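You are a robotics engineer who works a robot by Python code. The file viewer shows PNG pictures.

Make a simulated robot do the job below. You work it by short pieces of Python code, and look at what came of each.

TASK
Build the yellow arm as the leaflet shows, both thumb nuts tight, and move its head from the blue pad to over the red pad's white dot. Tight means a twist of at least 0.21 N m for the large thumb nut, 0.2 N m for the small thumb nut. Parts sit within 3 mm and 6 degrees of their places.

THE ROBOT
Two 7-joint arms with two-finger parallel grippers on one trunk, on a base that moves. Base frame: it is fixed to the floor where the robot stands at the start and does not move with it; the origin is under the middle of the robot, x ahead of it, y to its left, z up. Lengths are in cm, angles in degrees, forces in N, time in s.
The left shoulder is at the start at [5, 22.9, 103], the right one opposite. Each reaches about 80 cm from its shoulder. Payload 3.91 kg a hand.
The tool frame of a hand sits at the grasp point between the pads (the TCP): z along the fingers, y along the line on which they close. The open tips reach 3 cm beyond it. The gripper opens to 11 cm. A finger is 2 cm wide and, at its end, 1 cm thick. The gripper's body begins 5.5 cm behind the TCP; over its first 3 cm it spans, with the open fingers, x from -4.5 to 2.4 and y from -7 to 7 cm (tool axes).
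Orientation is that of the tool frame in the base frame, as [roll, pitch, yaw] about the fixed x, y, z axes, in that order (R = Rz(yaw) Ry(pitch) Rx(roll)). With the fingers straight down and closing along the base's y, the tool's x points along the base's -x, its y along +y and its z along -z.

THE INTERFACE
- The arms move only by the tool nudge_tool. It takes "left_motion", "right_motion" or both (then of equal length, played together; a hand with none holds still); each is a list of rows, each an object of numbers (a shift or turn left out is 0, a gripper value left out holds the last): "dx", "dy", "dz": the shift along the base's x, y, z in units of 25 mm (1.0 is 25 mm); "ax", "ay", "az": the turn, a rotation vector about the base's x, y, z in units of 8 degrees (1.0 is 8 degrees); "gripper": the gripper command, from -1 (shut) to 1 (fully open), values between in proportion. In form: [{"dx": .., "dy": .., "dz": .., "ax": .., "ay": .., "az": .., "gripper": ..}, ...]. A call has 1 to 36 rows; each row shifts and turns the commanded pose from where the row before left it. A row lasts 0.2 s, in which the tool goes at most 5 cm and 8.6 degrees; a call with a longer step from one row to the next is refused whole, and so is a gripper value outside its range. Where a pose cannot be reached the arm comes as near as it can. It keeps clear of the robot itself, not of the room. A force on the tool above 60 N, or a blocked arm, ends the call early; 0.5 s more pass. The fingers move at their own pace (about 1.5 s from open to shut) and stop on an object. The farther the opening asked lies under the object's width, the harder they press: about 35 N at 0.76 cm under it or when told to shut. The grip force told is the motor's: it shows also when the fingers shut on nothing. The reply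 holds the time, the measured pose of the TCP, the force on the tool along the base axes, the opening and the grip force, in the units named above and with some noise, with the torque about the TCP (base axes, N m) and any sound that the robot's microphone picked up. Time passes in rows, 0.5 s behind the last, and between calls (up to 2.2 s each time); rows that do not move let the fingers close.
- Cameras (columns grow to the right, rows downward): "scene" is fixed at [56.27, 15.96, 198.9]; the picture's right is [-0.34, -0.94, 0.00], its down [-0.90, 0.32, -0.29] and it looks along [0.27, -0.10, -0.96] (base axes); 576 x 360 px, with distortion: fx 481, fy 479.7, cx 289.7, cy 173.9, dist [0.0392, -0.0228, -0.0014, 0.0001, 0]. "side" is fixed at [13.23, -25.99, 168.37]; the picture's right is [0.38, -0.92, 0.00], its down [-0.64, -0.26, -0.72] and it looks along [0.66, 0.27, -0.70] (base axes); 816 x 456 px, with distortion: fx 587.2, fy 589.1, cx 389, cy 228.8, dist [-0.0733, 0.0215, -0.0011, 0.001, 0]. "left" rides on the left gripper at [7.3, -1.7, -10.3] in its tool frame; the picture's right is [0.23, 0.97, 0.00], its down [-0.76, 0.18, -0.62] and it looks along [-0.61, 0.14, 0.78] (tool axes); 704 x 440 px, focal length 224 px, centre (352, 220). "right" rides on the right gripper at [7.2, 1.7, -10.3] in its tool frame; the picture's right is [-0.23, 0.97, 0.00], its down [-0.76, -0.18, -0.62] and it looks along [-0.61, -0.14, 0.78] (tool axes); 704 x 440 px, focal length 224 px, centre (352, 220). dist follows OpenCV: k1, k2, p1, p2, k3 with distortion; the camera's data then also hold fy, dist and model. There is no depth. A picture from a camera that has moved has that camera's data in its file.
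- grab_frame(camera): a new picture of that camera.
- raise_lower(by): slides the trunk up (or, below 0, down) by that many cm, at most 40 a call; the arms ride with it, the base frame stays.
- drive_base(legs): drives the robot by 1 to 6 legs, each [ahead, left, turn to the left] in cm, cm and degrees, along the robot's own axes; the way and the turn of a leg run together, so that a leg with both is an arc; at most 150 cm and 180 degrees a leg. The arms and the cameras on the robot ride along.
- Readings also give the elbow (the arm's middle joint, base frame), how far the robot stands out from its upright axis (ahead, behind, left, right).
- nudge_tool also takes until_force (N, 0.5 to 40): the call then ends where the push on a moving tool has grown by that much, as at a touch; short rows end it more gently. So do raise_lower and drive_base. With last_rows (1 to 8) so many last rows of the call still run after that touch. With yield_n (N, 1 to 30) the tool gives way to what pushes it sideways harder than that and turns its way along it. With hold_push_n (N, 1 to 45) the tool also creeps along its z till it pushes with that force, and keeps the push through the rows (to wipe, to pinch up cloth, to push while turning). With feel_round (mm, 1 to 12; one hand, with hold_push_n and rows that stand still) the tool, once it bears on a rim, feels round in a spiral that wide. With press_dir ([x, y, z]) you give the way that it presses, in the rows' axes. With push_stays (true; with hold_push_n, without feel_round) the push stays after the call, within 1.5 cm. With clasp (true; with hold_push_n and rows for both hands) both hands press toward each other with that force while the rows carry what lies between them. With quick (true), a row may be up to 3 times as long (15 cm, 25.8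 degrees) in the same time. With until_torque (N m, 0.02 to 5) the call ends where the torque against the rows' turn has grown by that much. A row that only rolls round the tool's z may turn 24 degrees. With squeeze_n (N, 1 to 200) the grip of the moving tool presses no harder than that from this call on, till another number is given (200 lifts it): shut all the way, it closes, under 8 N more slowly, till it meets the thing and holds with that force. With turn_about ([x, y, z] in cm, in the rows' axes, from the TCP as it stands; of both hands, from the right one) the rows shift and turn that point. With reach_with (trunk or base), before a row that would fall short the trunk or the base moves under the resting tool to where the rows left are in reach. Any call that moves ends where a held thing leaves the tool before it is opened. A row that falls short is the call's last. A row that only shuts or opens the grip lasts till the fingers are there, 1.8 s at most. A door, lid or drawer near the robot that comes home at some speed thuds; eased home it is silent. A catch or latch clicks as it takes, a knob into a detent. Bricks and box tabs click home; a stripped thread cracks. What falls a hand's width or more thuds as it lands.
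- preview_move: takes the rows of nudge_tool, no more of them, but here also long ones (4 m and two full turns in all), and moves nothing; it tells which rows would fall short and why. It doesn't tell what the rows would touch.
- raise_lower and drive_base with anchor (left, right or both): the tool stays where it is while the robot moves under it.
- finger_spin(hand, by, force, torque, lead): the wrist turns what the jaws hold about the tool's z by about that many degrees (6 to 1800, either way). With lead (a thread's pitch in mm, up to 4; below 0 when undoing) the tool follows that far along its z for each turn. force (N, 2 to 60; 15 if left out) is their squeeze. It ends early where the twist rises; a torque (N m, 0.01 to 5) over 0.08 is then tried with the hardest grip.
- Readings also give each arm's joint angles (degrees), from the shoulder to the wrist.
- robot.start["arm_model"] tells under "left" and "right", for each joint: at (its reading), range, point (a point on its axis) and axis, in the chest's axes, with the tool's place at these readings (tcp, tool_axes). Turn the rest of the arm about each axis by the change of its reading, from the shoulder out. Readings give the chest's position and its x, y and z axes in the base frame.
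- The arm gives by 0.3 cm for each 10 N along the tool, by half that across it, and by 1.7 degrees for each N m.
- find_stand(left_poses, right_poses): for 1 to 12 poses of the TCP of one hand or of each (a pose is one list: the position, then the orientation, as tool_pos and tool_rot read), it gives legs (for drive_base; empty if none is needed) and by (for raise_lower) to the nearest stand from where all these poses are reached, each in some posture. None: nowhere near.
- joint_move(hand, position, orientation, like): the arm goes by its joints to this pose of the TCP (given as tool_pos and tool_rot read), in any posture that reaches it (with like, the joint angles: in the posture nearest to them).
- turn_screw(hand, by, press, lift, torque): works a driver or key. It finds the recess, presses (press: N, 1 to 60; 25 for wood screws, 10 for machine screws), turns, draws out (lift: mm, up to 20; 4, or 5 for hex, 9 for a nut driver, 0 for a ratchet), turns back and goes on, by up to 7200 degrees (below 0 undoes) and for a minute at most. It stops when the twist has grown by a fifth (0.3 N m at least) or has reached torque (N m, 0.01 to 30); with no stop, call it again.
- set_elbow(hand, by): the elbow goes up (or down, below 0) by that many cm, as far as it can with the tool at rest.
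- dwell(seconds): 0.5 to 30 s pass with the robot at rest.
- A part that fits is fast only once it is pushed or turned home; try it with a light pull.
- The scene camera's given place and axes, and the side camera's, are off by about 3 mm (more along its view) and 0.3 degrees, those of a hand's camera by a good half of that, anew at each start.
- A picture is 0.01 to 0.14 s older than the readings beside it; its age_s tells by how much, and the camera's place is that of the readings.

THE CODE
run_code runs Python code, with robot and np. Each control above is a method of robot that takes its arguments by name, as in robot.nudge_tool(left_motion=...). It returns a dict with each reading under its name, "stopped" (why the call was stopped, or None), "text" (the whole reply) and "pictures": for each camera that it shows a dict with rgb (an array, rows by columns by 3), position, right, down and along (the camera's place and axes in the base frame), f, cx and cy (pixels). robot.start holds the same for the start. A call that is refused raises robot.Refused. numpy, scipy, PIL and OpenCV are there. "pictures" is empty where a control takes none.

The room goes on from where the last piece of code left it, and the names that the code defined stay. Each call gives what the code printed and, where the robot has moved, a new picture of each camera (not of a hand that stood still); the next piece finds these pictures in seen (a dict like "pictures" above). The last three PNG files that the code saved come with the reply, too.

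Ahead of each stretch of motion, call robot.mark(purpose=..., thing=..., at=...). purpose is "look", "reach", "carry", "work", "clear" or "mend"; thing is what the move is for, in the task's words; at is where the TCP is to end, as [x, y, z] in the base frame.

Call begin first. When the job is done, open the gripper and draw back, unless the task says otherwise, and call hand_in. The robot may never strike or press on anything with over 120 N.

Request:
begin()

```text
The code runs in /workdir/runs/start0.
clock: 0.0
left_tool_pos: [39.65, 12.63, 116.71]
left_tool_rot: [-179.9, 0.0, -179.8]
left_wrist_force: [0.3, 0.0, -0.4]
left_moment: [0.01, 0.01, 0.01]
left_width: 10.97
left_finger_force: 0.0
left_joint angles: [131.5, 28.1, -87.3, 81.9, -54.2, 115.2, -116.9]
left_elbow: [26.22, 35.78, 121.52]
right_tool_pos: [31.86, -14.96, 117.31]
right_tool_rot: [-179.9, 0.0, 180.0]
right_wrist_force: [0.0, 0.3, 0.3]
right_moment: [0.01, 0.01, 0.0]
right_width: 11.02
right_finger_force: 0.1
right_joint angles: [137.5, 36.7, -85.2, 96.6, -44.7, 115.2, -107.7]
right_elbow: [22.89, -40.13, 122.57]
trunk travel left (down, up): [-25.0, 25.3]
robot x, y, heading: [-0.35, 0.56, 0.3]
stands out: [44.2, 29.5, 42.1, 46.1]
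chest position: [-0.1, 0.08, 103.03]
chest axes: [[1.0, 0.0, 0.0], [0.0, 1.0, 0.0], [0.0, 0.0, 1.0]]
at 0 s; pictures: scene, right, left, side
```

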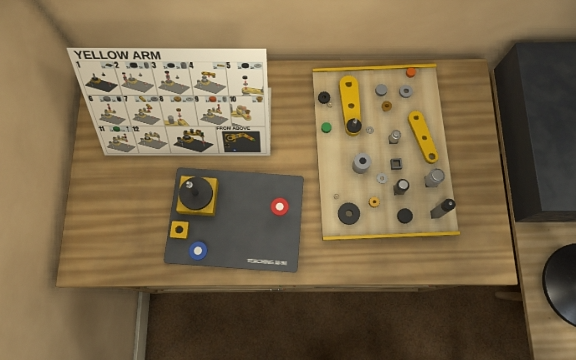

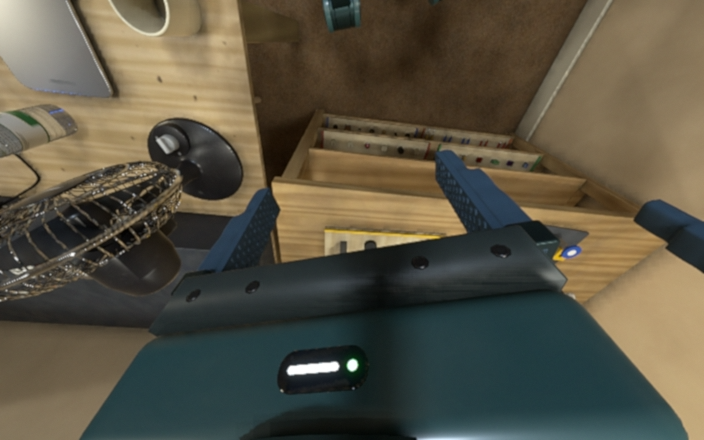

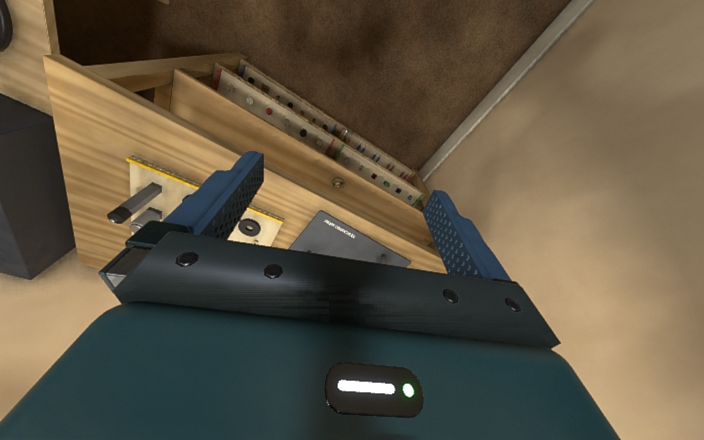

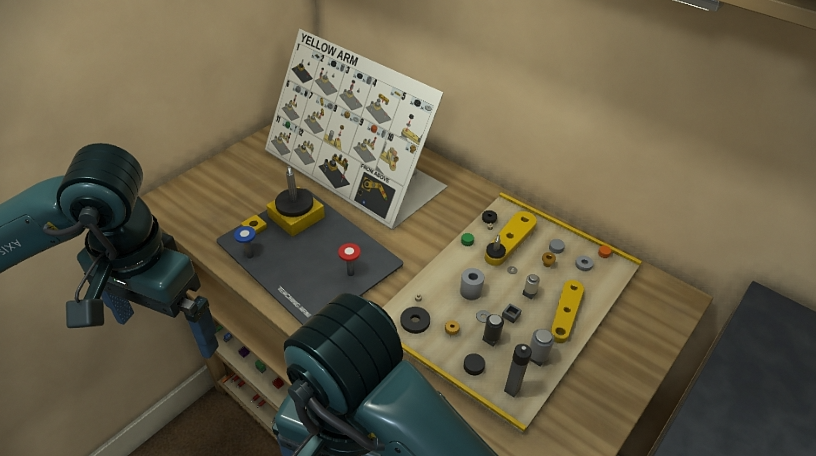

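```python
from PIL import Image
import cv2, os
print(robot.start.keys())
P=robot.start['pictures']
for k,v in P.items():
    print(k,{a:(b if a!='rgb' else b.shape) for a,b in v.items()})
def crop(img,box,s,name):
    im=Image.fromarray(img).crop(box); im=im.resize((int(im.width*s),int(im.height*s)),Image.LANCZOS); im.save(name)
crop(P['scene']['rgb'],(60,40,280,165),6,'a.png')
crop(P['side']['rgb'],(255,20,455,235),5,'b.png')
crop(P['side']['rgb'],(380,180,650,440),5,'c.png')
print(robot.start['arm_model'])
```

```text
dict_keys(['stopped', 'text', 'clock', 'left_tool_pos', 'left_tool_rot', 'left_wrist_force', 'left_moment', 'left_width', 'left_finger_force', 'left_joint angles', 'left_elbow', 'right_tool_pos', 'right_tool_rot', 'right_wrist_force', 'right_moment', 'right_width', 'right_finger_force', 'right_joint angles', 'right_elbow', 'trunk travel left (down, up)', 'robot x, y, heading', 'stands out', 'chest position', 'chest axes', 'pictures', 'arm_model'])
scene {'position': array([ 56.27,  15.96, 198.9 ]), 'right': array([-0.3365, -0.9417,  0.    ]), 'down': array([-0.9022,  0.3224, -0.2865]), 'along': array([ 0.2698, -0.0964, -0.9581]), 'f': 481.0, 'cx': 289.7, 'cy': 173.9, 'fy': 479.7, 'dist': array([ 0.0392, -0.0228, -0.0014,  0.0001,  0.    ]), 'model': 'radial', 'age_s': 0.046, 'rgb': (360, 576, 3)}
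right {'position': array([ 24.6 , -13.38, 127.64]), 'right': array([ 0.2296,  0.9733, -0.    ]), 'down': array([ 0.7608, -0.1795,  0.6237]), 'along': array([ 0.607 , -0.1432, -0.7816]), 'f': 224.4, 'cx': 352.0, 'cy': 220.0, 'age_s': 0.027, 'rgb': (440, 704, 3)}
left {'position': array([ 32.34,  11.  , 126.91]), 'right': array([-0.2279,  0.9737, -0.0012]), 'down': array([0.7616, 0.1791, 0.6229]), 'along': array([ 0.6067,  0.141 , -0.7823]), 'f': 224.4, 'cx': 352.0, 'cy': 220.0, 'age_s': 0.019, 'rgb': (440, 704, 3)}
side {'position': array([ 13.23, -25.99, 168.37]), 'right': array([ 0.3803, -0.9248,  0.    ]), 'down': array([-0.6436, -0.2647, -0.7181]), 'along': array([ 0.6641,  0.2731, -0.6959]), 'f': 587.2, 'cx': 389.0, 'cy': 228.8, 'fy': 589.1, 'dist': array([-0.0733,  0.0215, -0.0011,  0.001 ,  0.    ]), 'model': 'radial', 'age_s': 0.031, 'rgb': (456, 816, 3)}
{'left': {'at': [131.5, 28.08, -87.3, 81.91, -54.16, 115.16, -116.95], 'range': [[-66.0, 170.0], [-23.0, 147.0], [-147.0, 147.0], [2.0, 144.0], [-164.0, 164.0], [-115.0, 115.0], [-172.0, 172.0]], 'point': [[5.0, 16.46, 0.0], [5.0, 22.9, 0.0], [11.15, 27.28, 5.44], [26.13, 35.73, 18.82], [31.29, 29.17, 23.96], [39.67, 12.72, 32.65], [39.67, 12.72, 27.15]], 'axis': [[0.0, -1.0, 0.0], [-0.6626, 0.0, 0.7489], [-0.6608, -0.4707, -0.5846], [0.6785, -0.0416, -0.7334], [-0.4107, 0.8063, -0.4257], [0.891, 0.454, 0.0002], [-0.0005, 0.0004, 1.0]], 'slides': [False, False, False, False, False, False, False], 'tcp': [39.67, 12.71, 13.65], 'tool_axes': [[-1.0, -0.0009, -0.0005], [-0.0009, 1.0, -0.0004], [0.0005, -0.0004, -1.0]]}, 'right': {'at': [137.49, 36.71, -85.18, 96.63, -44.67, 115.16, -107.72], 'range': [[-66.0, 170.0], [-23.0, 147.0], [-147.0, 147.0], [2.0, 144.0], [-164.0, 164.0], [-115.0, 115.0], [-172.0, 172.0]], 'point':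 [[5.0, -16.46, 0.0], [5.0, -22.9, 0.0], [10.04, -28.46, 5.5], [22.47, -39.83, 19.31], [26.28, -32.56, 24.67], [31.9, -14.96, 33.33], [31.9, -14.97, 27.83]], 'axis': [[0.0, -1.0, 0.0], [0.7371, 0.0, -0.6758], [0.5417, -0.5978, 0.5909], [-0.7685, -0.0673, 0.6363], [0.2758, 0.8625, 0.4243], [-0.9524, 0.3047, -0.0004], [0.0001, -0.001, -1.0]], 'slides': [False, False, False, False, False, False, False], 'tcp': [31.9, -14.98, 14.33], 'tool_axes': [[-1.0, 0.0004, -0.0001], [0.0004, 1.0, -0.001], [0.0001, -0.001, -1.0]]}}
at 0 s; pictures: a.png, b.png, c.png
```

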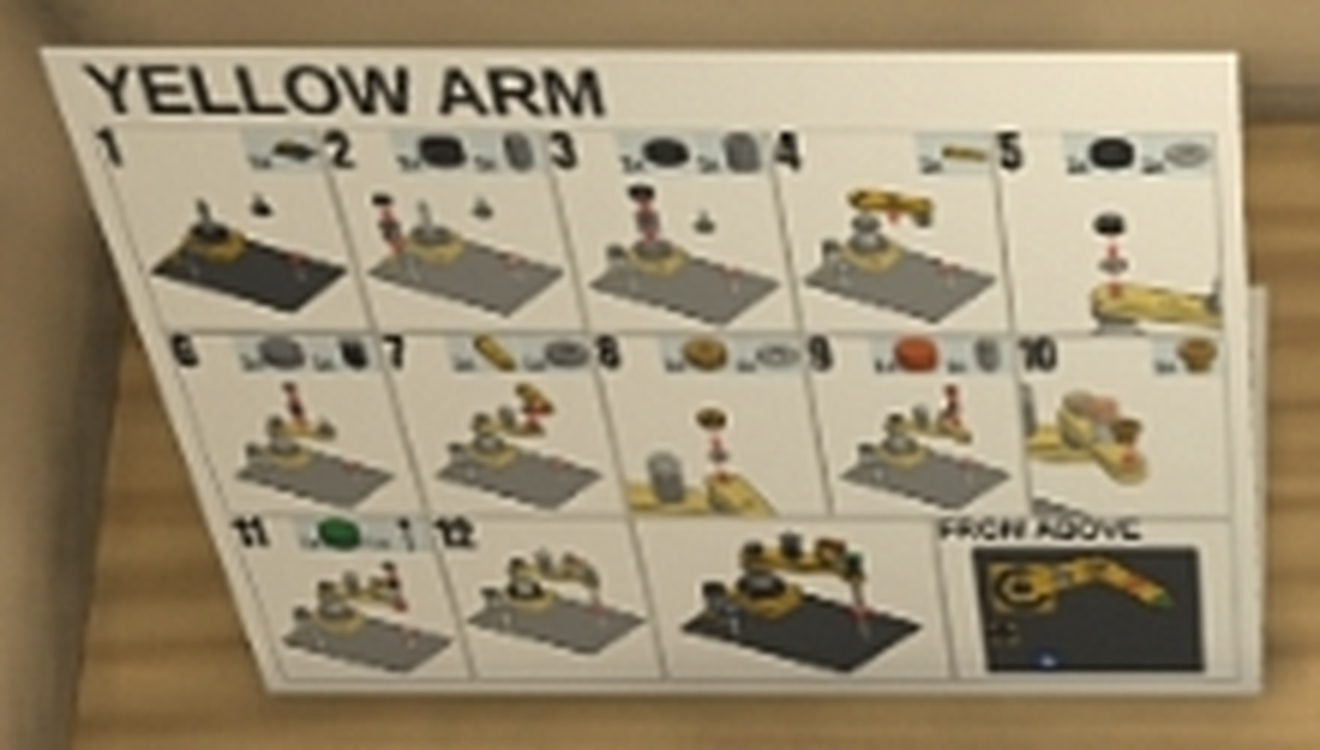

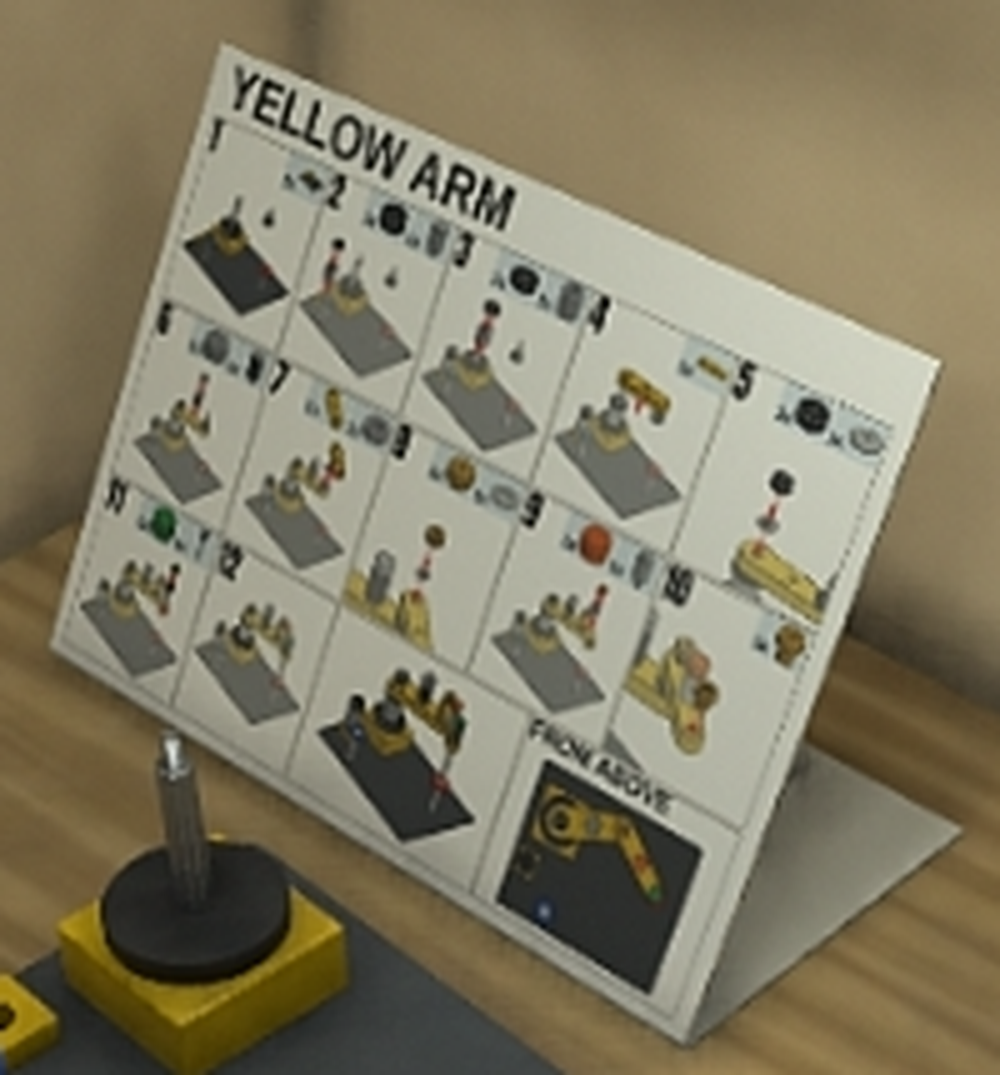

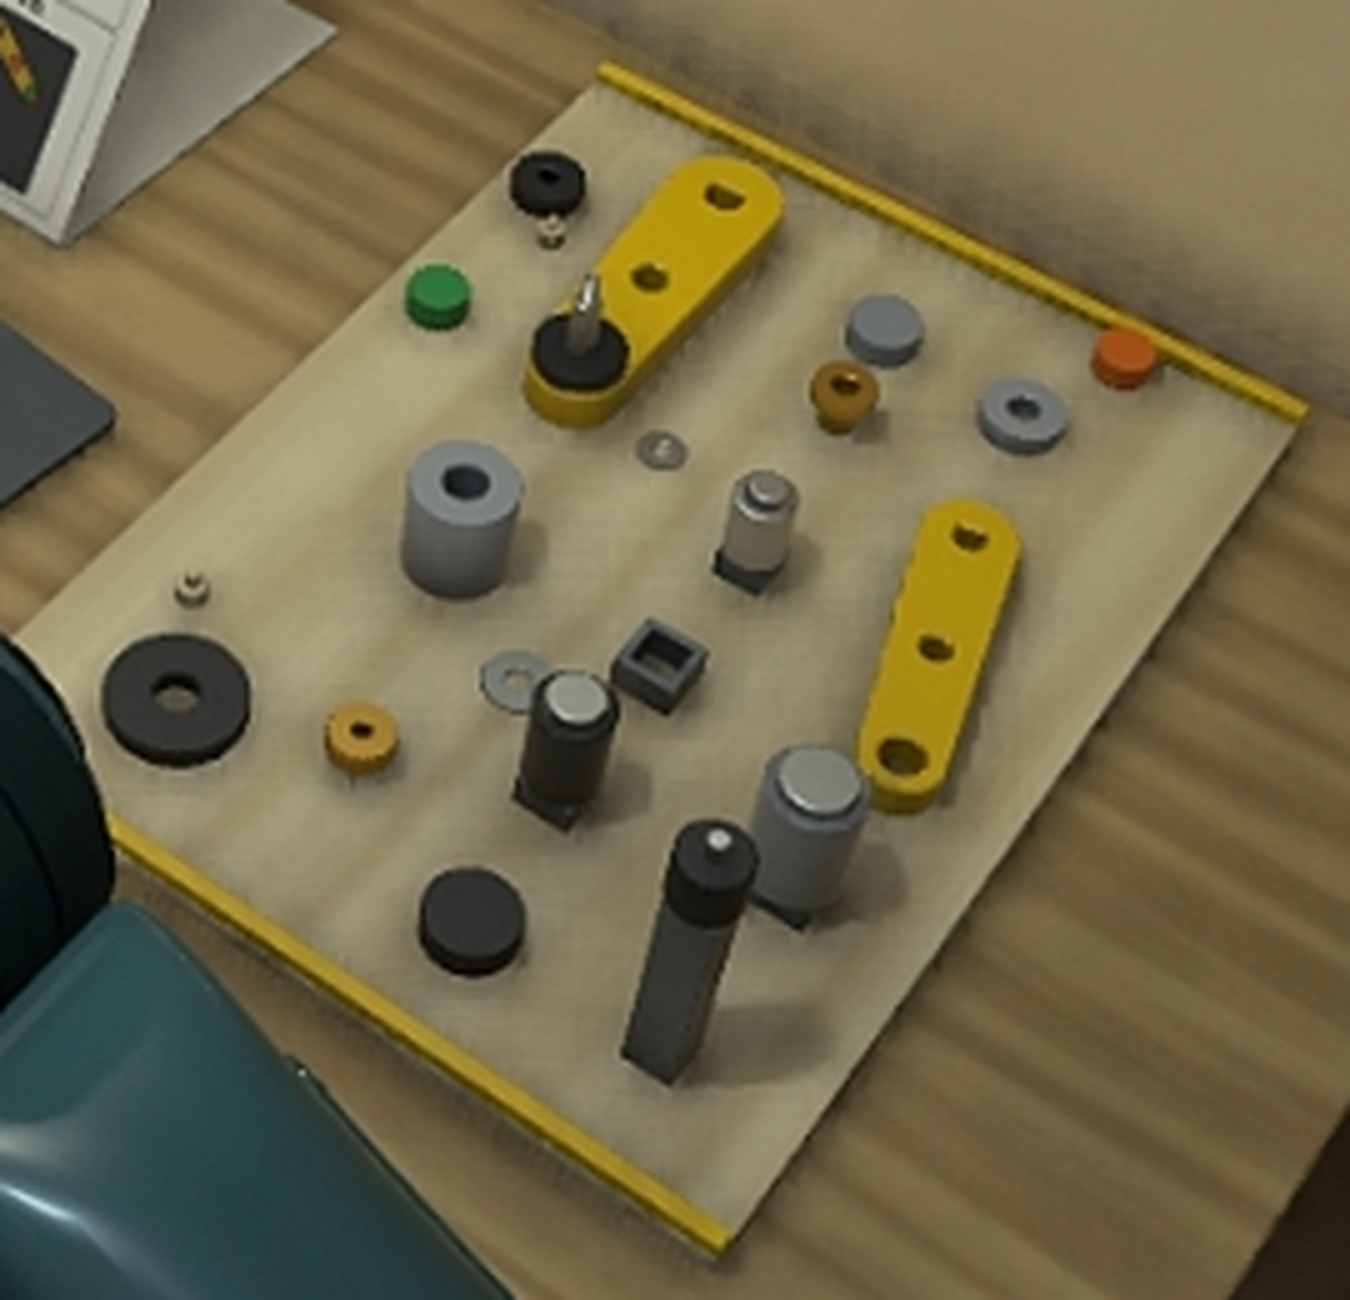

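```python
import time
def avg(cam,n=12):
    acc=[];
    for i in range(n):
        r=robot.grab_frame(camera=cam); p=r['pictures'][cam]; acc.append(p['rgb'].astype(np.float32))
    q=dict(p); q['rgb']=np.clip(np.mean(acc,0),0,255).astype(np.uint8); q['std']=float(np.std(acc,0).mean()); q['f32']=np.mean(acc,0)
    return q
t=time.time()
S0=avg('scene',12); D0=avg('side',12)
print(time.time()-t,S0['std'],D0['std'])
r=robot.grab_frame(camera='scene'); print(r['text'])
crop(S0['rgb'],(300,50,470,250),6,'a.png')
crop(S0['rgb'],(150,155,315,280),7,'b.png')
crop(D0['rgb'],(205,155,415,325),6,'c.png')
```

```text
7.668831825256348 0.7422035336494446 0.716174840927124
taken
at 0 s; pictures: a.png, b.png, c.png
```

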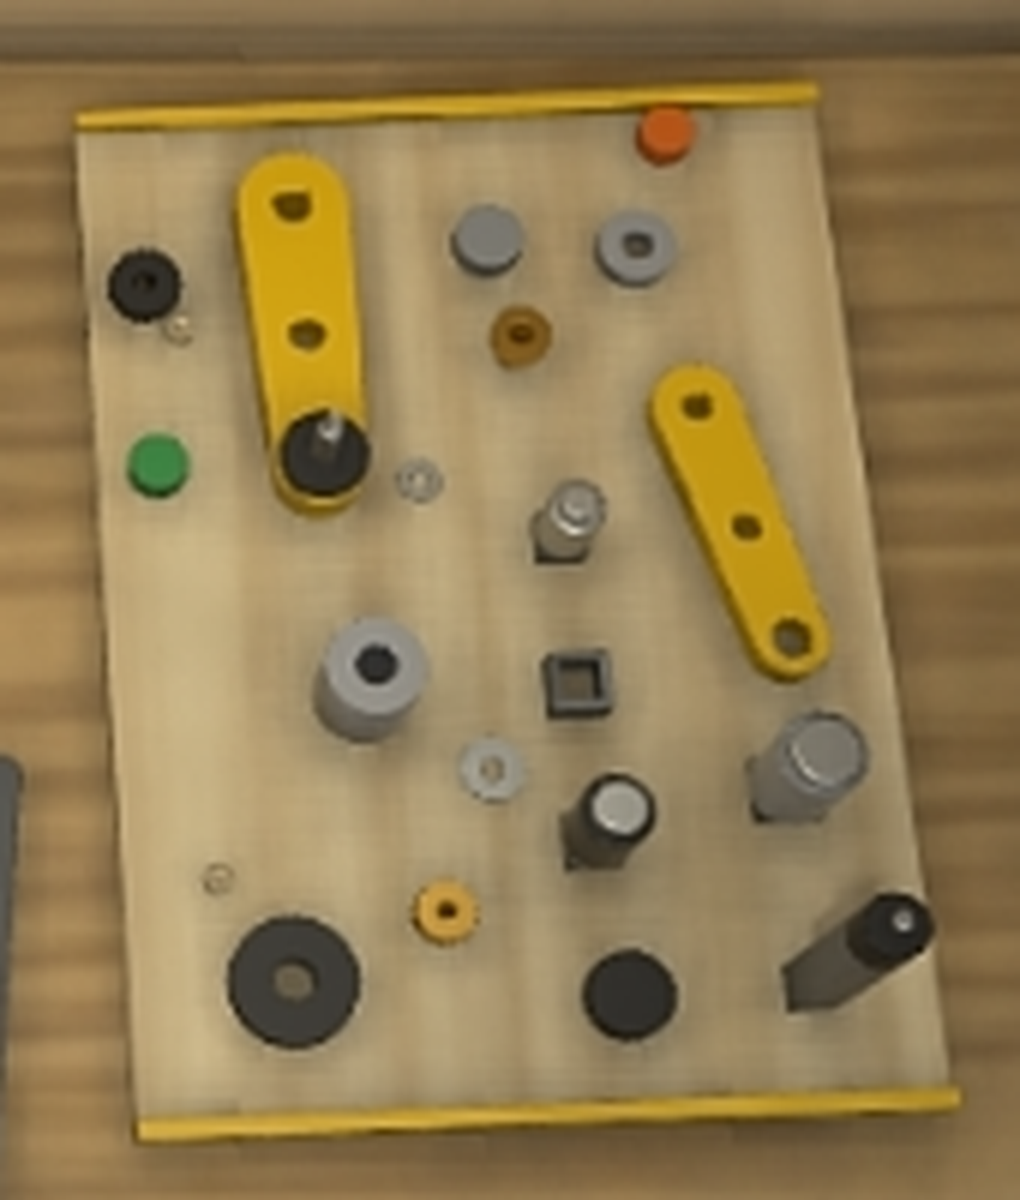

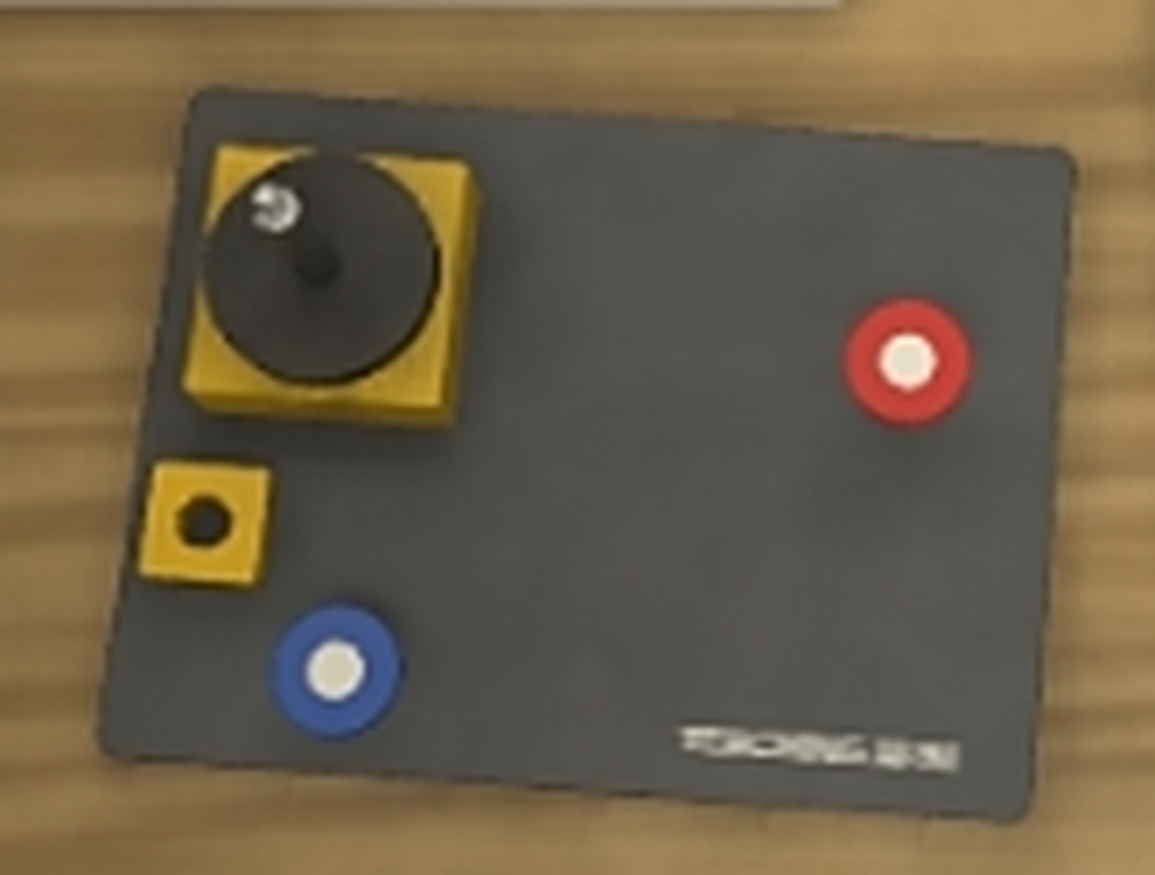

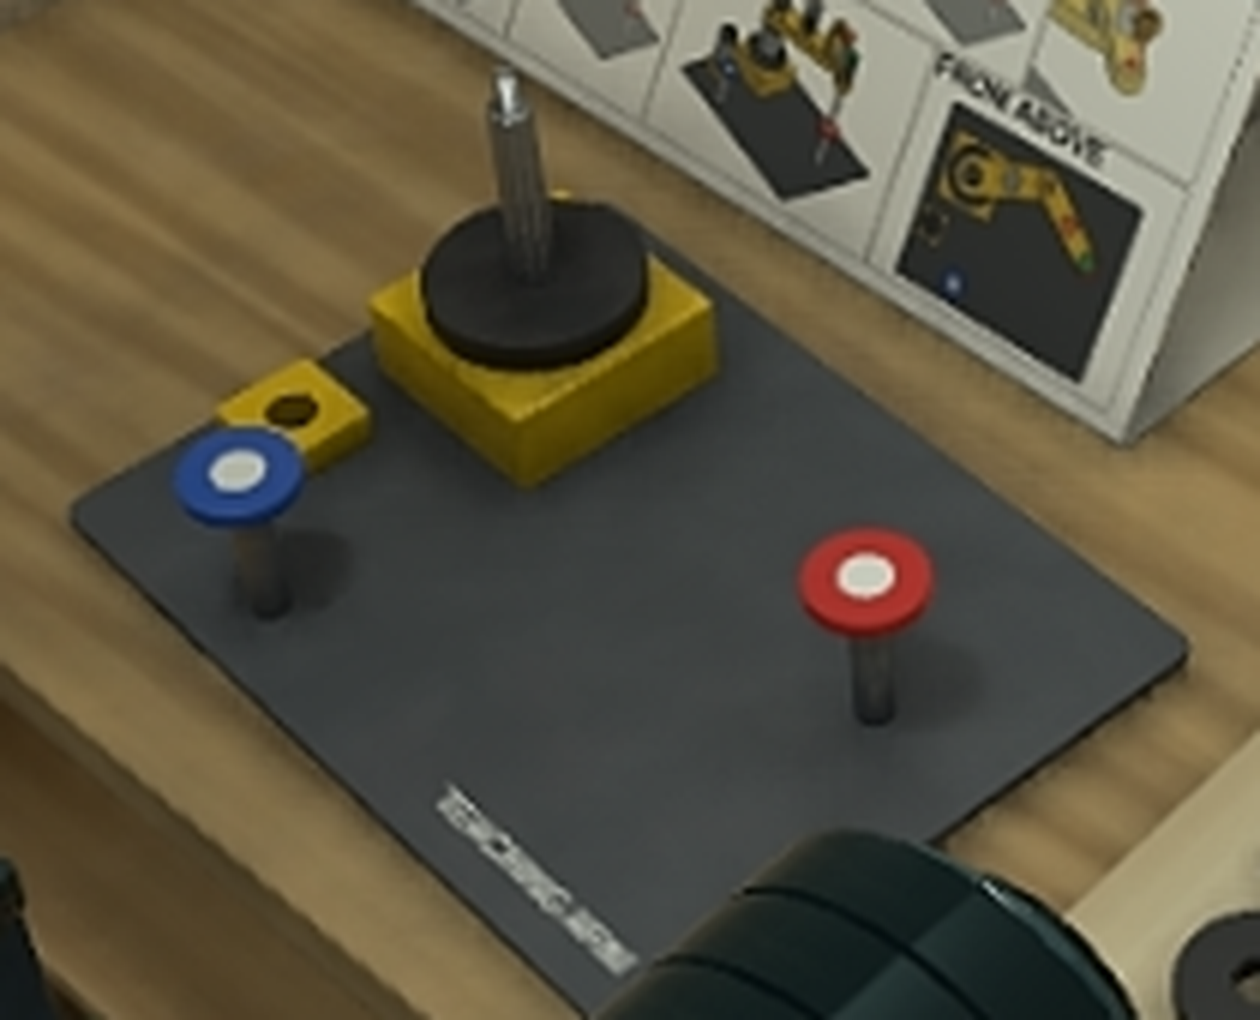

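```python
from scipy.spatial.transform import Rotation as Rot
np.set_printoptions(precision=2,suppress=True,linewidth=160)
def camR(c): return np.array([c['right'],c['down'],c['along']],float)
def camK(c): return np.array([[c['f'],0,c['cx']],[0,c.get('fy',c['f']),c['cy']],[0,0,1.]])
def ray(c,uv):
    d=c.get('dist',None)
    if d is not None:
        p=cv2.undistortPoints(np.array([[uv]],float),camK(c),np.array(d,float))[0,0]
    else: p=[(uv[0]-c['cx'])/c['f'],(uv[1]-c['cy'])/c['f']]
    v=camR(c).T@np.array([p[0],p[1],1.]); return np.array(c['position'],float),v/np.linalg.norm(v)
def proj(c,X):
    X=np.atleast_2d(np.array(X,float)); Y=(X-np.array(c['position']))@camR(c).T
    x=Y[:,0]/Y[:,2]; y=Y[:,1]/Y[:,2]
    d=c.get('dist',None)
    if d is not None:
        k1,k2,p1,p2,k3=d; r2=x*x+y*y; f=1+k1*r2+k2*r2*r2+k3*r2**3
        x,y=x*f+2*p1*x*y+p2*(r2+2*x*x), y*f+p1*(r2+2*y*y)+2*p2*x*y
    return np.stack([c['f']*x+c['cx'],c.get('fy',c['f'])*y+c['cy']],1)
def tri(obs):
    A=np.zeros((3,3));b=np.zeros(3);rs=[]
    for c,uv in obs:
        o,v=ray(c,uv);M=np.eye(3)-np.outer(v,v);A+=M;b+=M@o;rs.append((o,M))
    X=np.linalg.solve(A,b); return X,[float(np.linalg.norm(M@(X-o))) for o,M in rs]
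def onz(c,uv,z):
    o,v=ray(c,uv); return o+v*(z-o[2])/v[2]
def un(p,box,s): return (box[0]+p[0]/s-0.5,box[1]+p[1]/s-0.5)
sT=lambda p:un(p,(300,50),6); dT=lambda p:un(p,(380,180),5); sB=lambda p:un(p,(150,155),7); dB=lambda p:un(p,(205,155),6)
pairs={'blacknut':(sT((145,284)),dT((548,178))),'green':(sT((158,463)),dT((438,289))),'L1hole':(sT((293,205)),dT((725,195))),'L1mid':(sT((307,333)),dT((650,277))),
'L1disc':(sT((325,453)),dT((580,346))),'L1studtop':(sT((333,420)),dT((590,278))),'greycap':(sT((488,238)),dT((885,322))),'greyring':(sT((637,244)),dT((1023,408))),'orange':(sT((666,131)),dT((1126,351))),
'brass':(sT((521,333)),dT((845,385))),'smwasher':(sT((419,480)),dT((661,450))),'smmotor':(sT((577,506)),dT((768,487))),'L2hole':(sT((698,406)),dT((970,537))),'L2mid':(sT((747,526)),dT((936,648))),'L2end':(sT((791,637)),dT((902,757))),
'bigsp':(sT((376,663)),dT((465,481))),'sq':(sT((579,678)),dT((660,655))),'washer':(sT((492,769)),dT((516,681))),'blkmotor':(sT((620,806)),dT((577,698))),'bigmotor':(sT((826,749)),dT((818,779))),
'yellownut':(sT((447,909)),dT((362,731))),'blackring':(sT((294,979)),dT((176,692))),'blackcap':(sT((631,992)),dT((472,912))),'pin':(sT((904,918)),dT((719,840))),'peg1':(sT((218,878)),dT((192,585))),'peg2':(sT((178,328)),dT((551,228))),
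'red':(sB((908,360)),dB((866,576))),'blue':(sB((335,670)),dB((238,470))),'sock':(sB((205,521)),dB((293,410))),'shafttop':(sB((272,203)),dB((504,75))),'disc':(sB((319,264)),dB((535,275))),
'blockcorner':(sB((442,405)),dB((519,418))),'plateBR':(sB((1076,152)),dB((1192,648))),'plateFL':(sB((98,752)),dB((68,513))),
'trayBL':(sT((78,120)),dT((602,68))),'trayBR':(sT((817,90)),dT((1305,408))),'trayFR':(sT((960,1095)),dT((727,1243))),
'leafTL':(un((41,47),(60,40),6),un((223,44),(255,20),5)),'leafTR':(un((1238,53),(60,40),6),un((941,363),(255,20),5)),'leafBL':(un((270,690),(60,40),6),un((51,646),(255,20),5)),'leafBR':(un((1260,692),(60,40),6),un((688,1045),(255,20),5))}
L={}
for k,(a,b) in pairs.items():
    X,e=tri([(S0,a),(D0,b)]); L[k]=X; print(k,X,np.round(e[0],2))
```

```text
blacknut [105.36 -10.98  84.28] 0.02
green [97.4  -8.57 84.11] 0.02
L1hole [106.43 -18.23  84.95] 0.01
L1mid [100.55 -16.53  84.92] 0.05
L1disc [ 94.86 -14.99  85.75] 0.02
L1studtop [ 94.87 -14.87  89.41] 0.01
greycap [102.41 -25.87  84.16] 0.01
greyring [ 99.99 -31.89  83.96] 0.05
orange [104.57 -35.25  84.08] 0.03
brass [ 97.38 -25.09  85.12] 0.04
smwasher [ 93.24 -19.05  83.07] 0.03
smmotor [ 88.58 -23.43  87.63] 0.07
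L2hole [ 91.85 -31.02  84.66] 0.04
L2mid [ 86.16 -30.78  84.6 ] 0.02
L2end [ 81.06 -30.55  84.37] 0.03
bigsp [ 85.06 -13.08  87.29] 0.05
sq [ 82.37 -21.55  84.28] 0.06
washer [ 80.16 -16.92  83.17] 0.07
blkmotor [ 75.95 -19.58  88.58] 0.02
bigmotor [ 75.24 -27.9   89.23] 0.06
yellownut [ 75.06 -12.59  84.31] 0.04
blackring [74.54 -5.78 83.79] 0.02
blackcap [ 69.42 -18.3   84.16] 0.02
pin [ 67.33 -25.48  95.13] 0.07
peg1 [79.61 -4.49 83.47] 0.01
peg2 [103.24 -11.77  83.53] 0.01
red [80.64  9.85 89.11] 0.0
blue [77.22 30.74 88.99] 0.05
sock [84.59 34.17 83.94] 0.05
shafttop [90.63 27.44 96.3 ] 0.04
disc [91.02 27.6  87.17] 0.01
blockcorner [85.14 25.12 86.36] 0.05
plateBR [87.21  1.33 82.76] 0.07
plateFL [78.6  40.02 82.15] 0.11
trayBL [114.18 -11.17  83.46] 0.05
trayBR [104.2  -42.36  83.98] 0.03
trayFR [ 61.2  -29.1   83.59] 0.05
leafTL [124.02  41.94 108.16] 0.05
leafTR [109.67   2.32 108.37] 0.09
leafBL [109.86  46.91  82.26] 0.03
leafBR [95.74  7.31 82.19] 0.08
at 0 s; pictures: none, as the robot has not moved
```

```python
def rect(c,TL,TR,BL,W,H,u=(0,1),v=(0,1),interp=cv2.INTER_CUBIC):
    uu,vv=np.meshgrid(np.linspace(*u,W),np.linspace(*v,H))
    X=TL+uu[...,None]*(TR-TL)+vv[...,None]*(BL-TL)
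    p=proj(c,X.reshape(-1,3)).reshape(H,W,2).astype(np.float32)
    return cv2.remap(c['rgb'],p[...,0],p[...,1],interp)
print(np.linalg.norm(L['leafTR']-L['leafTL']),np.linalg.norm(L['leafBL']-L['leafTL']))
a=rect(D0,L['leafTL'],L['leafTR'],L['leafBL'],1680,1200,interp=cv2.INTER_LANCZOS4); Image.fromarray(a).save('a.png')
b=rect(S0,L['leafTL'],L['leafTR'],L['leafBL'],1680,1200,interp=cv2.INTER_LANCZOS4); Image.fromarray(b).save('b.png')
for n,uv in dict(FL=(57,286),FR=(515,285),BR=(487,59),BL=(85,60),side1=(520,290),side2=(530,358)).items(): print(n,onz(S0,uv,82))
def topmap(c,z,x0,x1,y0,y1,s):
    # picture: up = +x, left = +y
    xs=np.arange(x1,x0,-1/s); ys=np.arange(y1,y0,-1/s); yy,xx=np.meshgrid(ys,xs)
    X=np.stack([xx,yy,np.full_like(xx,z)],-1); p=proj(c,X.reshape(-1,3)).reshape(*xx.shape,2).astype(np.float32)
    return cv2.remap(c['rgb'],p[...,0],p[...,1],cv2.INTER_CUBIC)
m=topmap(S0,82,20,140,-90,80,7); 
for x in range(20,141,10): cv2.line(m,(0,(140-x)*7),(m.shape[1],(140-x)*7),(255,255,255),1); cv2.putText(m,str(x),(2,(140-x)*7-2),0,0.5,(255,255,0))
for y in range(-90,81,10): cv2.line(m,((80-y)*7,0),((80-y)*7,m.shape[0]),(255,255,255),1); cv2.putText(m,str(y),((80-y)*7+2,14),0,0.5,(255,255,0))
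Image.fromarray(m).save('c.png')
```

```text
42.14198684701362 29.93472988117784
FL [81.58 65.04 82.  ]
FR [ 45.53 -36.51  82.  ]
BR [101.84 -57.05  82.  ]
BL [138.15  45.52  82.  ]
side1 [ 44.12 -37.07  82.  ]
side2 [ 30.03 -32.16  82.  ]
at 0 s; pictures: a.png, b.png, c.png
```

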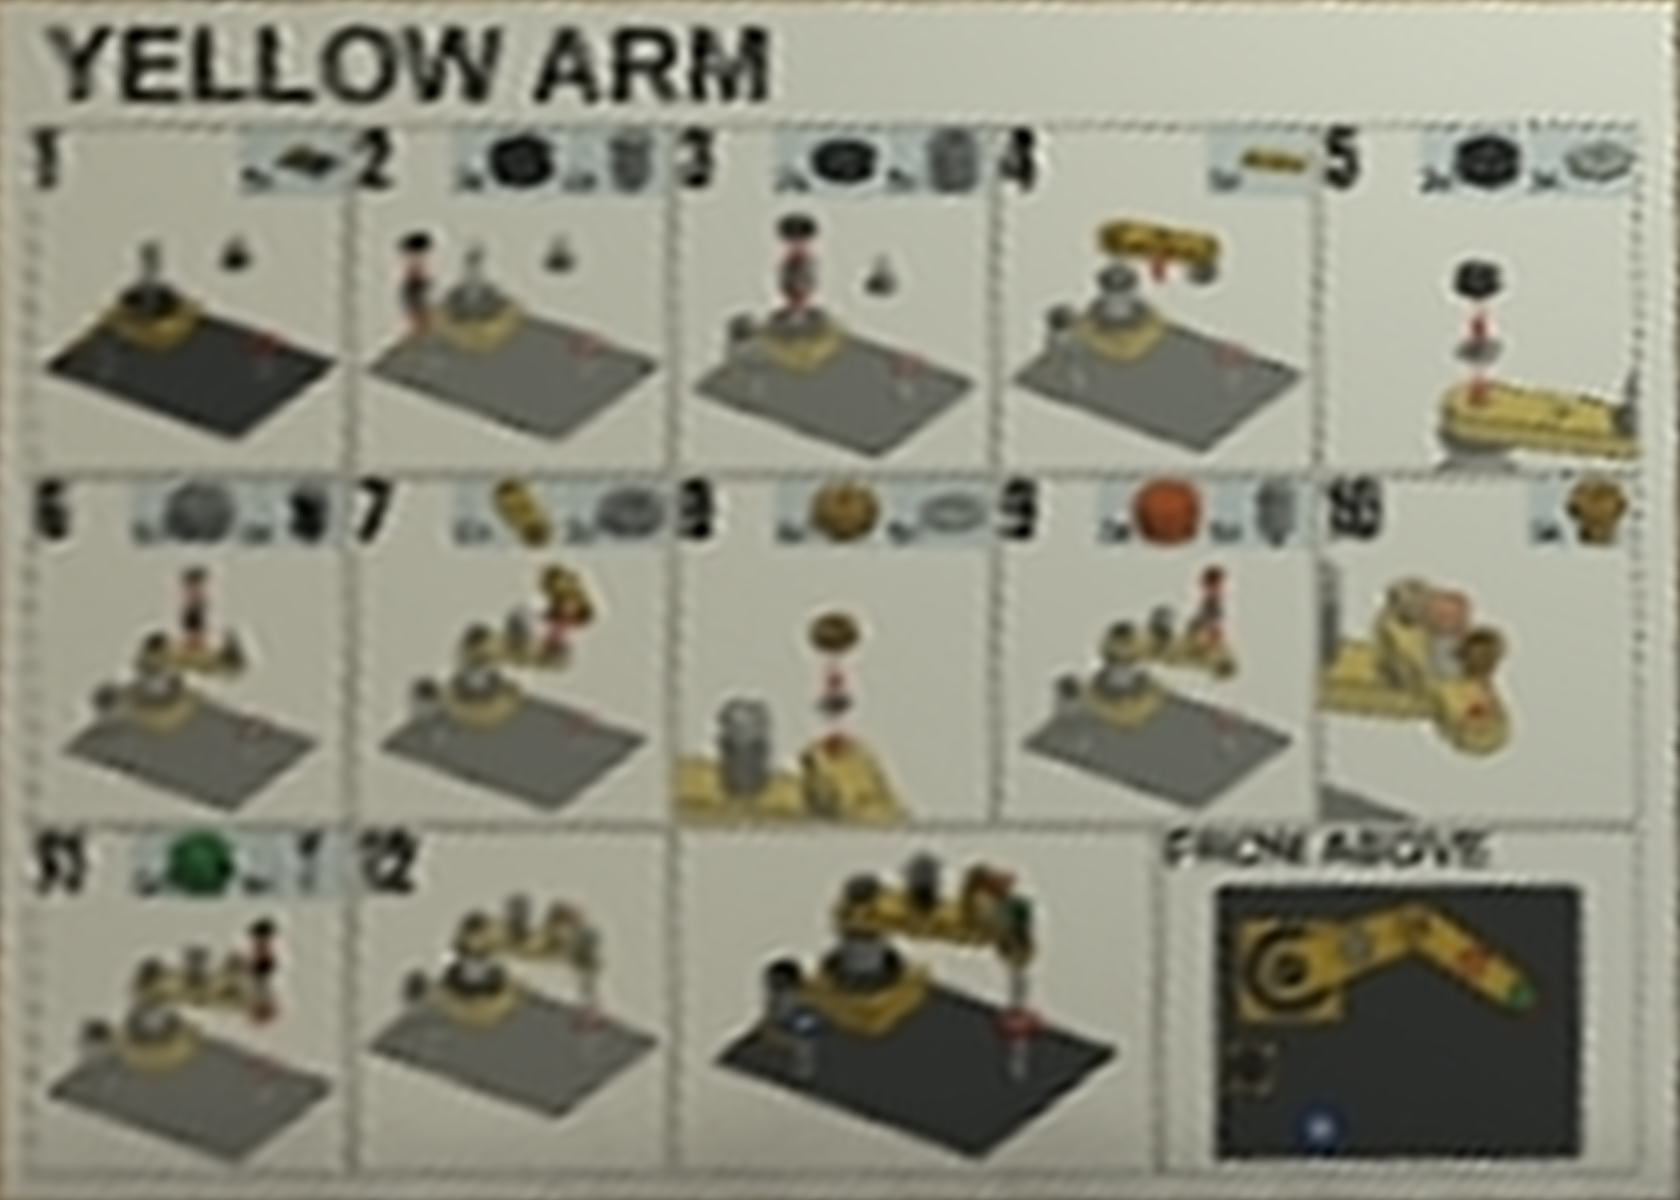

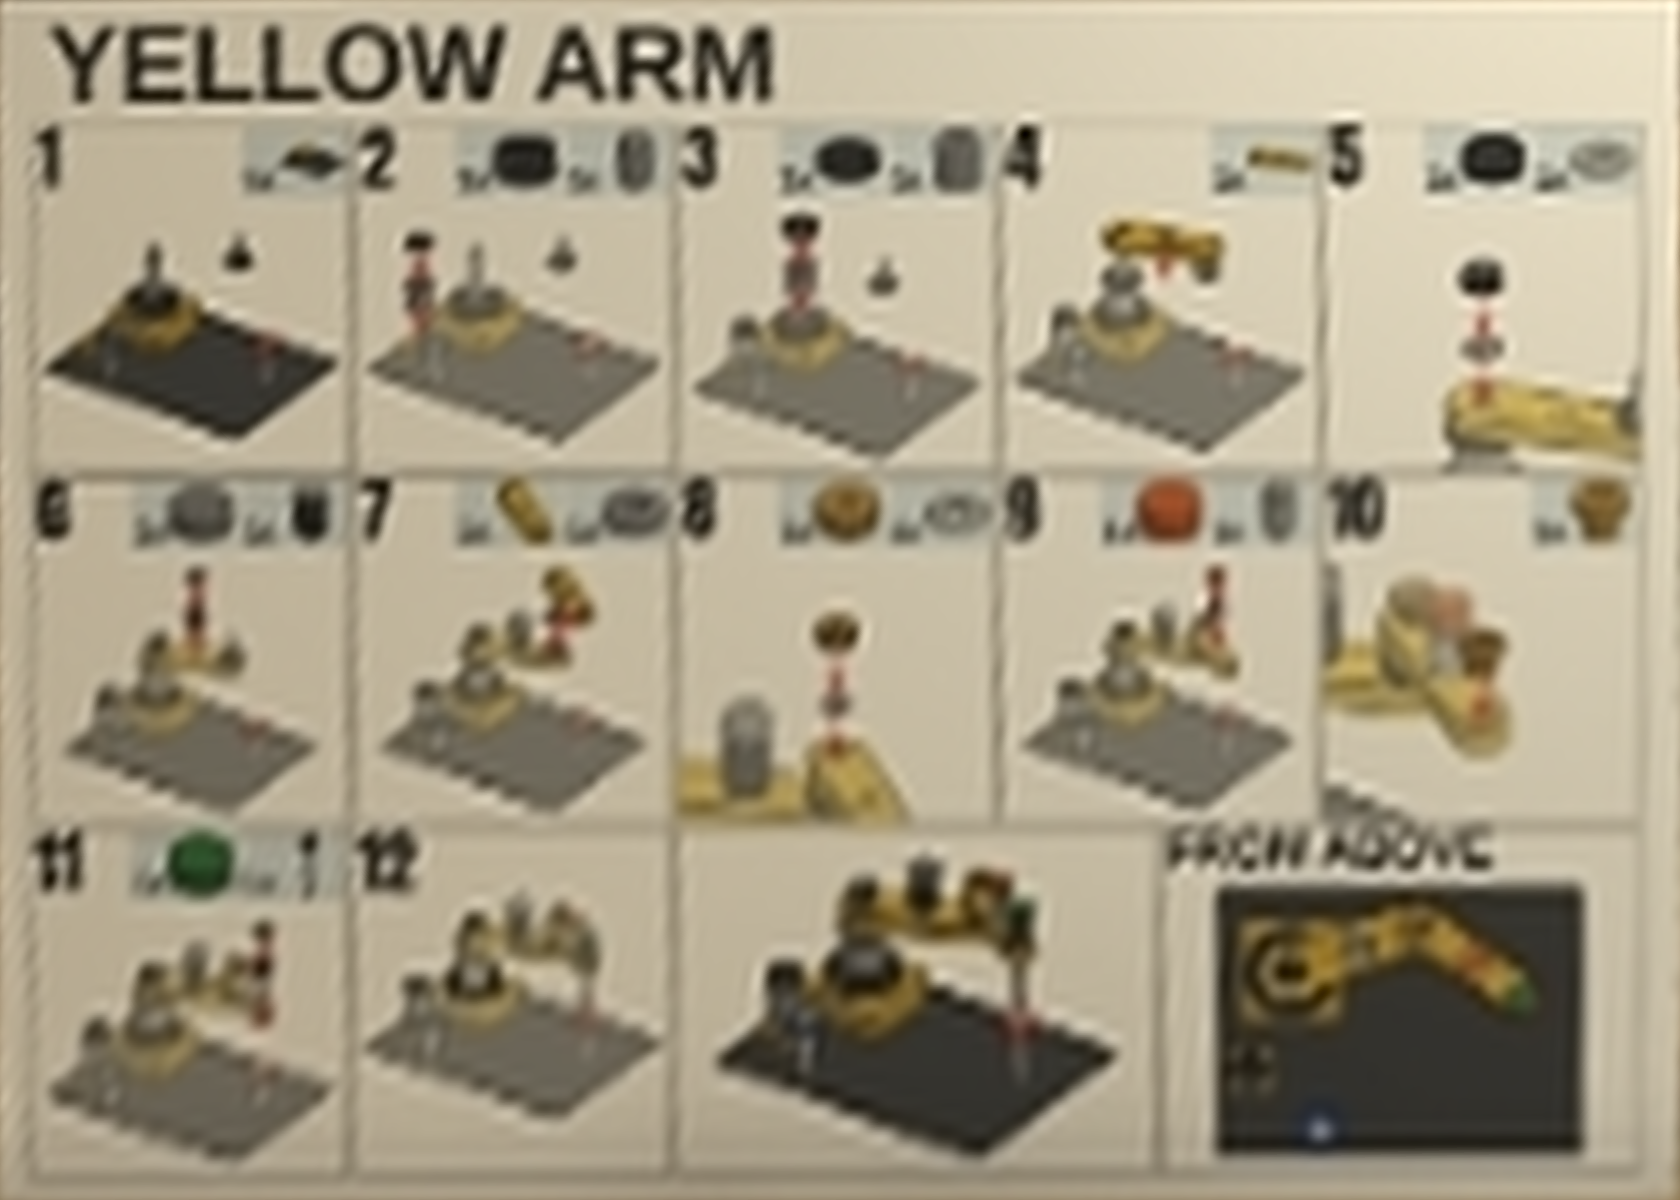

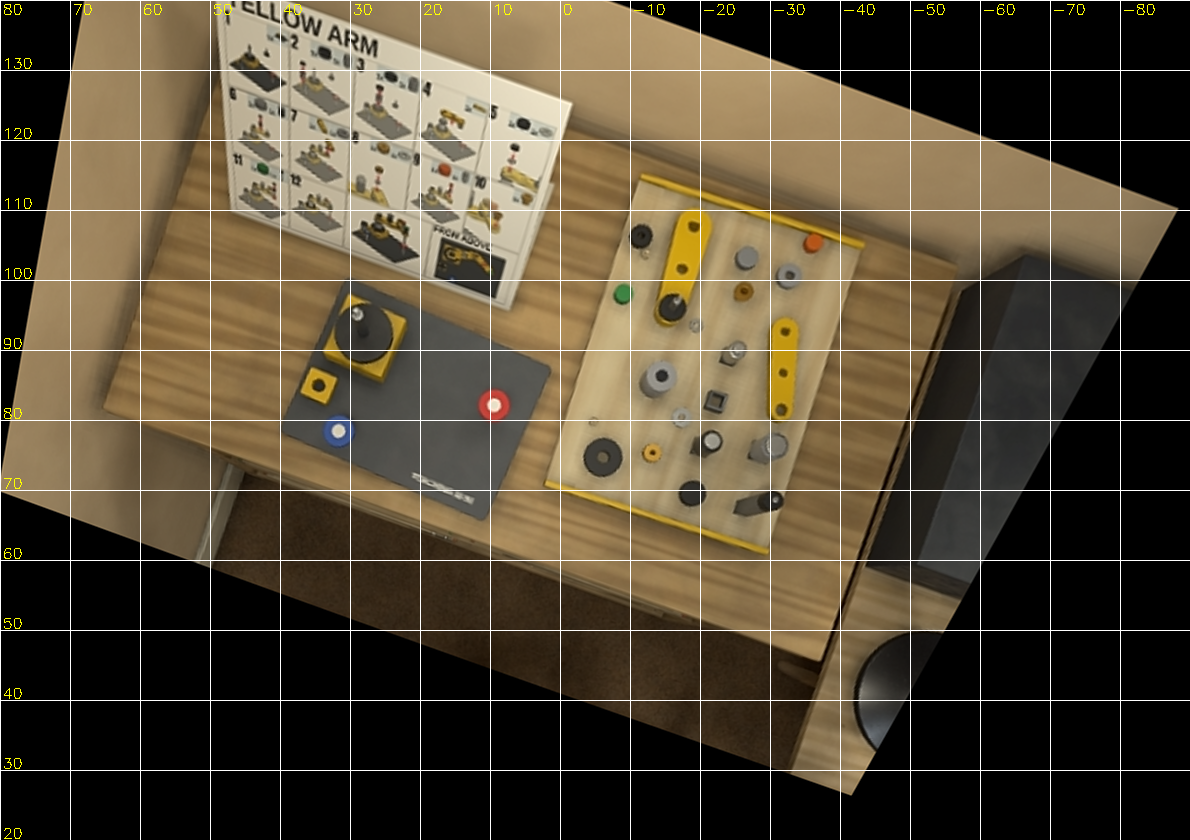

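```python
th=np.radians(-19.55); U=np.array([np.cos(th),np.sin(th),0]); V=np.array([-np.sin(th),np.cos(th),0])
def uv(X): return np.array([X@U,X@V,X[2]])
for k in L: print(k,uv(L[k]))
def pose(p,yaw=0,tilt=0):
    R=Rot.from_euler('z',yaw,degrees=True)*Rot.from_euler('y',-tilt,degrees=True)*Rot.from_euler('xyz',[180,0,180],degrees=True)
    return list(map(float,p))+list(map(float,R.as_euler('xyz',degrees=True)))
for names in (['orange'],['blacknut'],['greyring'],['orange','blacknut','greyring','green'],['bigmotor','sock']):
    for hand in ('left','right'):
        try:
            r=robot.find_stand(**{hand+'_poses':[pose(L[n]+[0,0,2],-20) for n in names]}); print(names,hand,r['text'])
        except Exception as e: print(names,hand,e)
R0=avg('right',6); L0=avg('left',6)
crop(R0['rgb'],(0,0,704,440),2,'a.png'); crop(L0['rgb'],(0,0,704,440),2,'b.png'); crop(D0['rgb'],(0,0,816,456),2,'c.png')
```

```text
blacknut [102.96  24.91  84.28]
green [94.65 24.52 84.11]
L1hole [106.39  18.44  84.95]
L1mid [100.28  18.07  84.92]
L1disc [94.4  17.62 85.75]
L1studtop [94.38 17.74 89.41]
greycap [105.16   9.89  84.16]
greyring [104.9    3.4   83.96]
orange [110.34   1.77  84.08]
brass [100.16   8.94  85.12]
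smwasher [94.24 13.25 83.07]
smmotor [91.31  7.56 87.63]
L2hole [96.94  1.5  84.66]
L2mid [91.49 -0.17 84.6 ]
L2end [86.61 -1.67 84.37]
bigsp [84.53 16.14 87.29]
sq [84.83  7.26 84.28]
washer [81.2  10.88 83.17]
blkmotor [78.13  6.96 88.58]
bigmotor [80.24 -1.11 89.23]
yellownut [74.94 13.25 84.31]
blackring [72.17 19.5  83.79]
blackcap [71.54  5.98 84.16]
pin [71.97 -1.48 95.13]
peg1 [76.52 22.41 83.47]
peg2 [101.23  23.45  83.53]
red [72.69 36.27 89.11]
blue [62.48 54.8  88.99]
sock [68.28 60.5  83.94]
shafttop [76.22 56.19 96.3 ]
disc [76.54 56.47 87.17]
blockcorner [71.82 52.16 86.36]
plateBR [81.74 30.44 82.76]
plateFL [60.68 64.01 82.15]
trayBL [111.33  27.68  83.46]
trayBR [112.37  -5.05  83.98]
trayFR [67.41 -6.95 83.59]
leafTL [102.83  81.02 108.16]
leafTR [102.57  38.88 108.37]
leafBL [87.83 80.97 82.26]
leafBR [87.77 38.93 82.19]
['orange'] left legs: None
by: None
['orange'] right legs: None
by: None
['blacknut'] left legs: [[30.0, 15.0, 0.0], [0.0, 0.0, -90.0]]
by: 0.0
['blacknut'] right legs: [[30.0, 15.0, 0.0], [0.0, 0.0, 60.0]]
by: 0.0
['greyring'] left legs: None
by: None
['greyring'] right legs: None
by: None
['orange', 'blacknut', 'greyring', 'green'] left legs: None
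by: None
['orange', 'blacknut', 'greyring', 'green'] right legs: None
by: None
['bigmotor', 'sock'] left legs: [[22.5, 0.0, 0.0], [0.0, 0.0, -60.0]]
by: 0.0
['bigmotor', 'sock'] right legs: [[37.5, 30.0, 0.0]]
by: 0.0
at 0 s; pictures: scene, side, a.png, b.png, c.png
```

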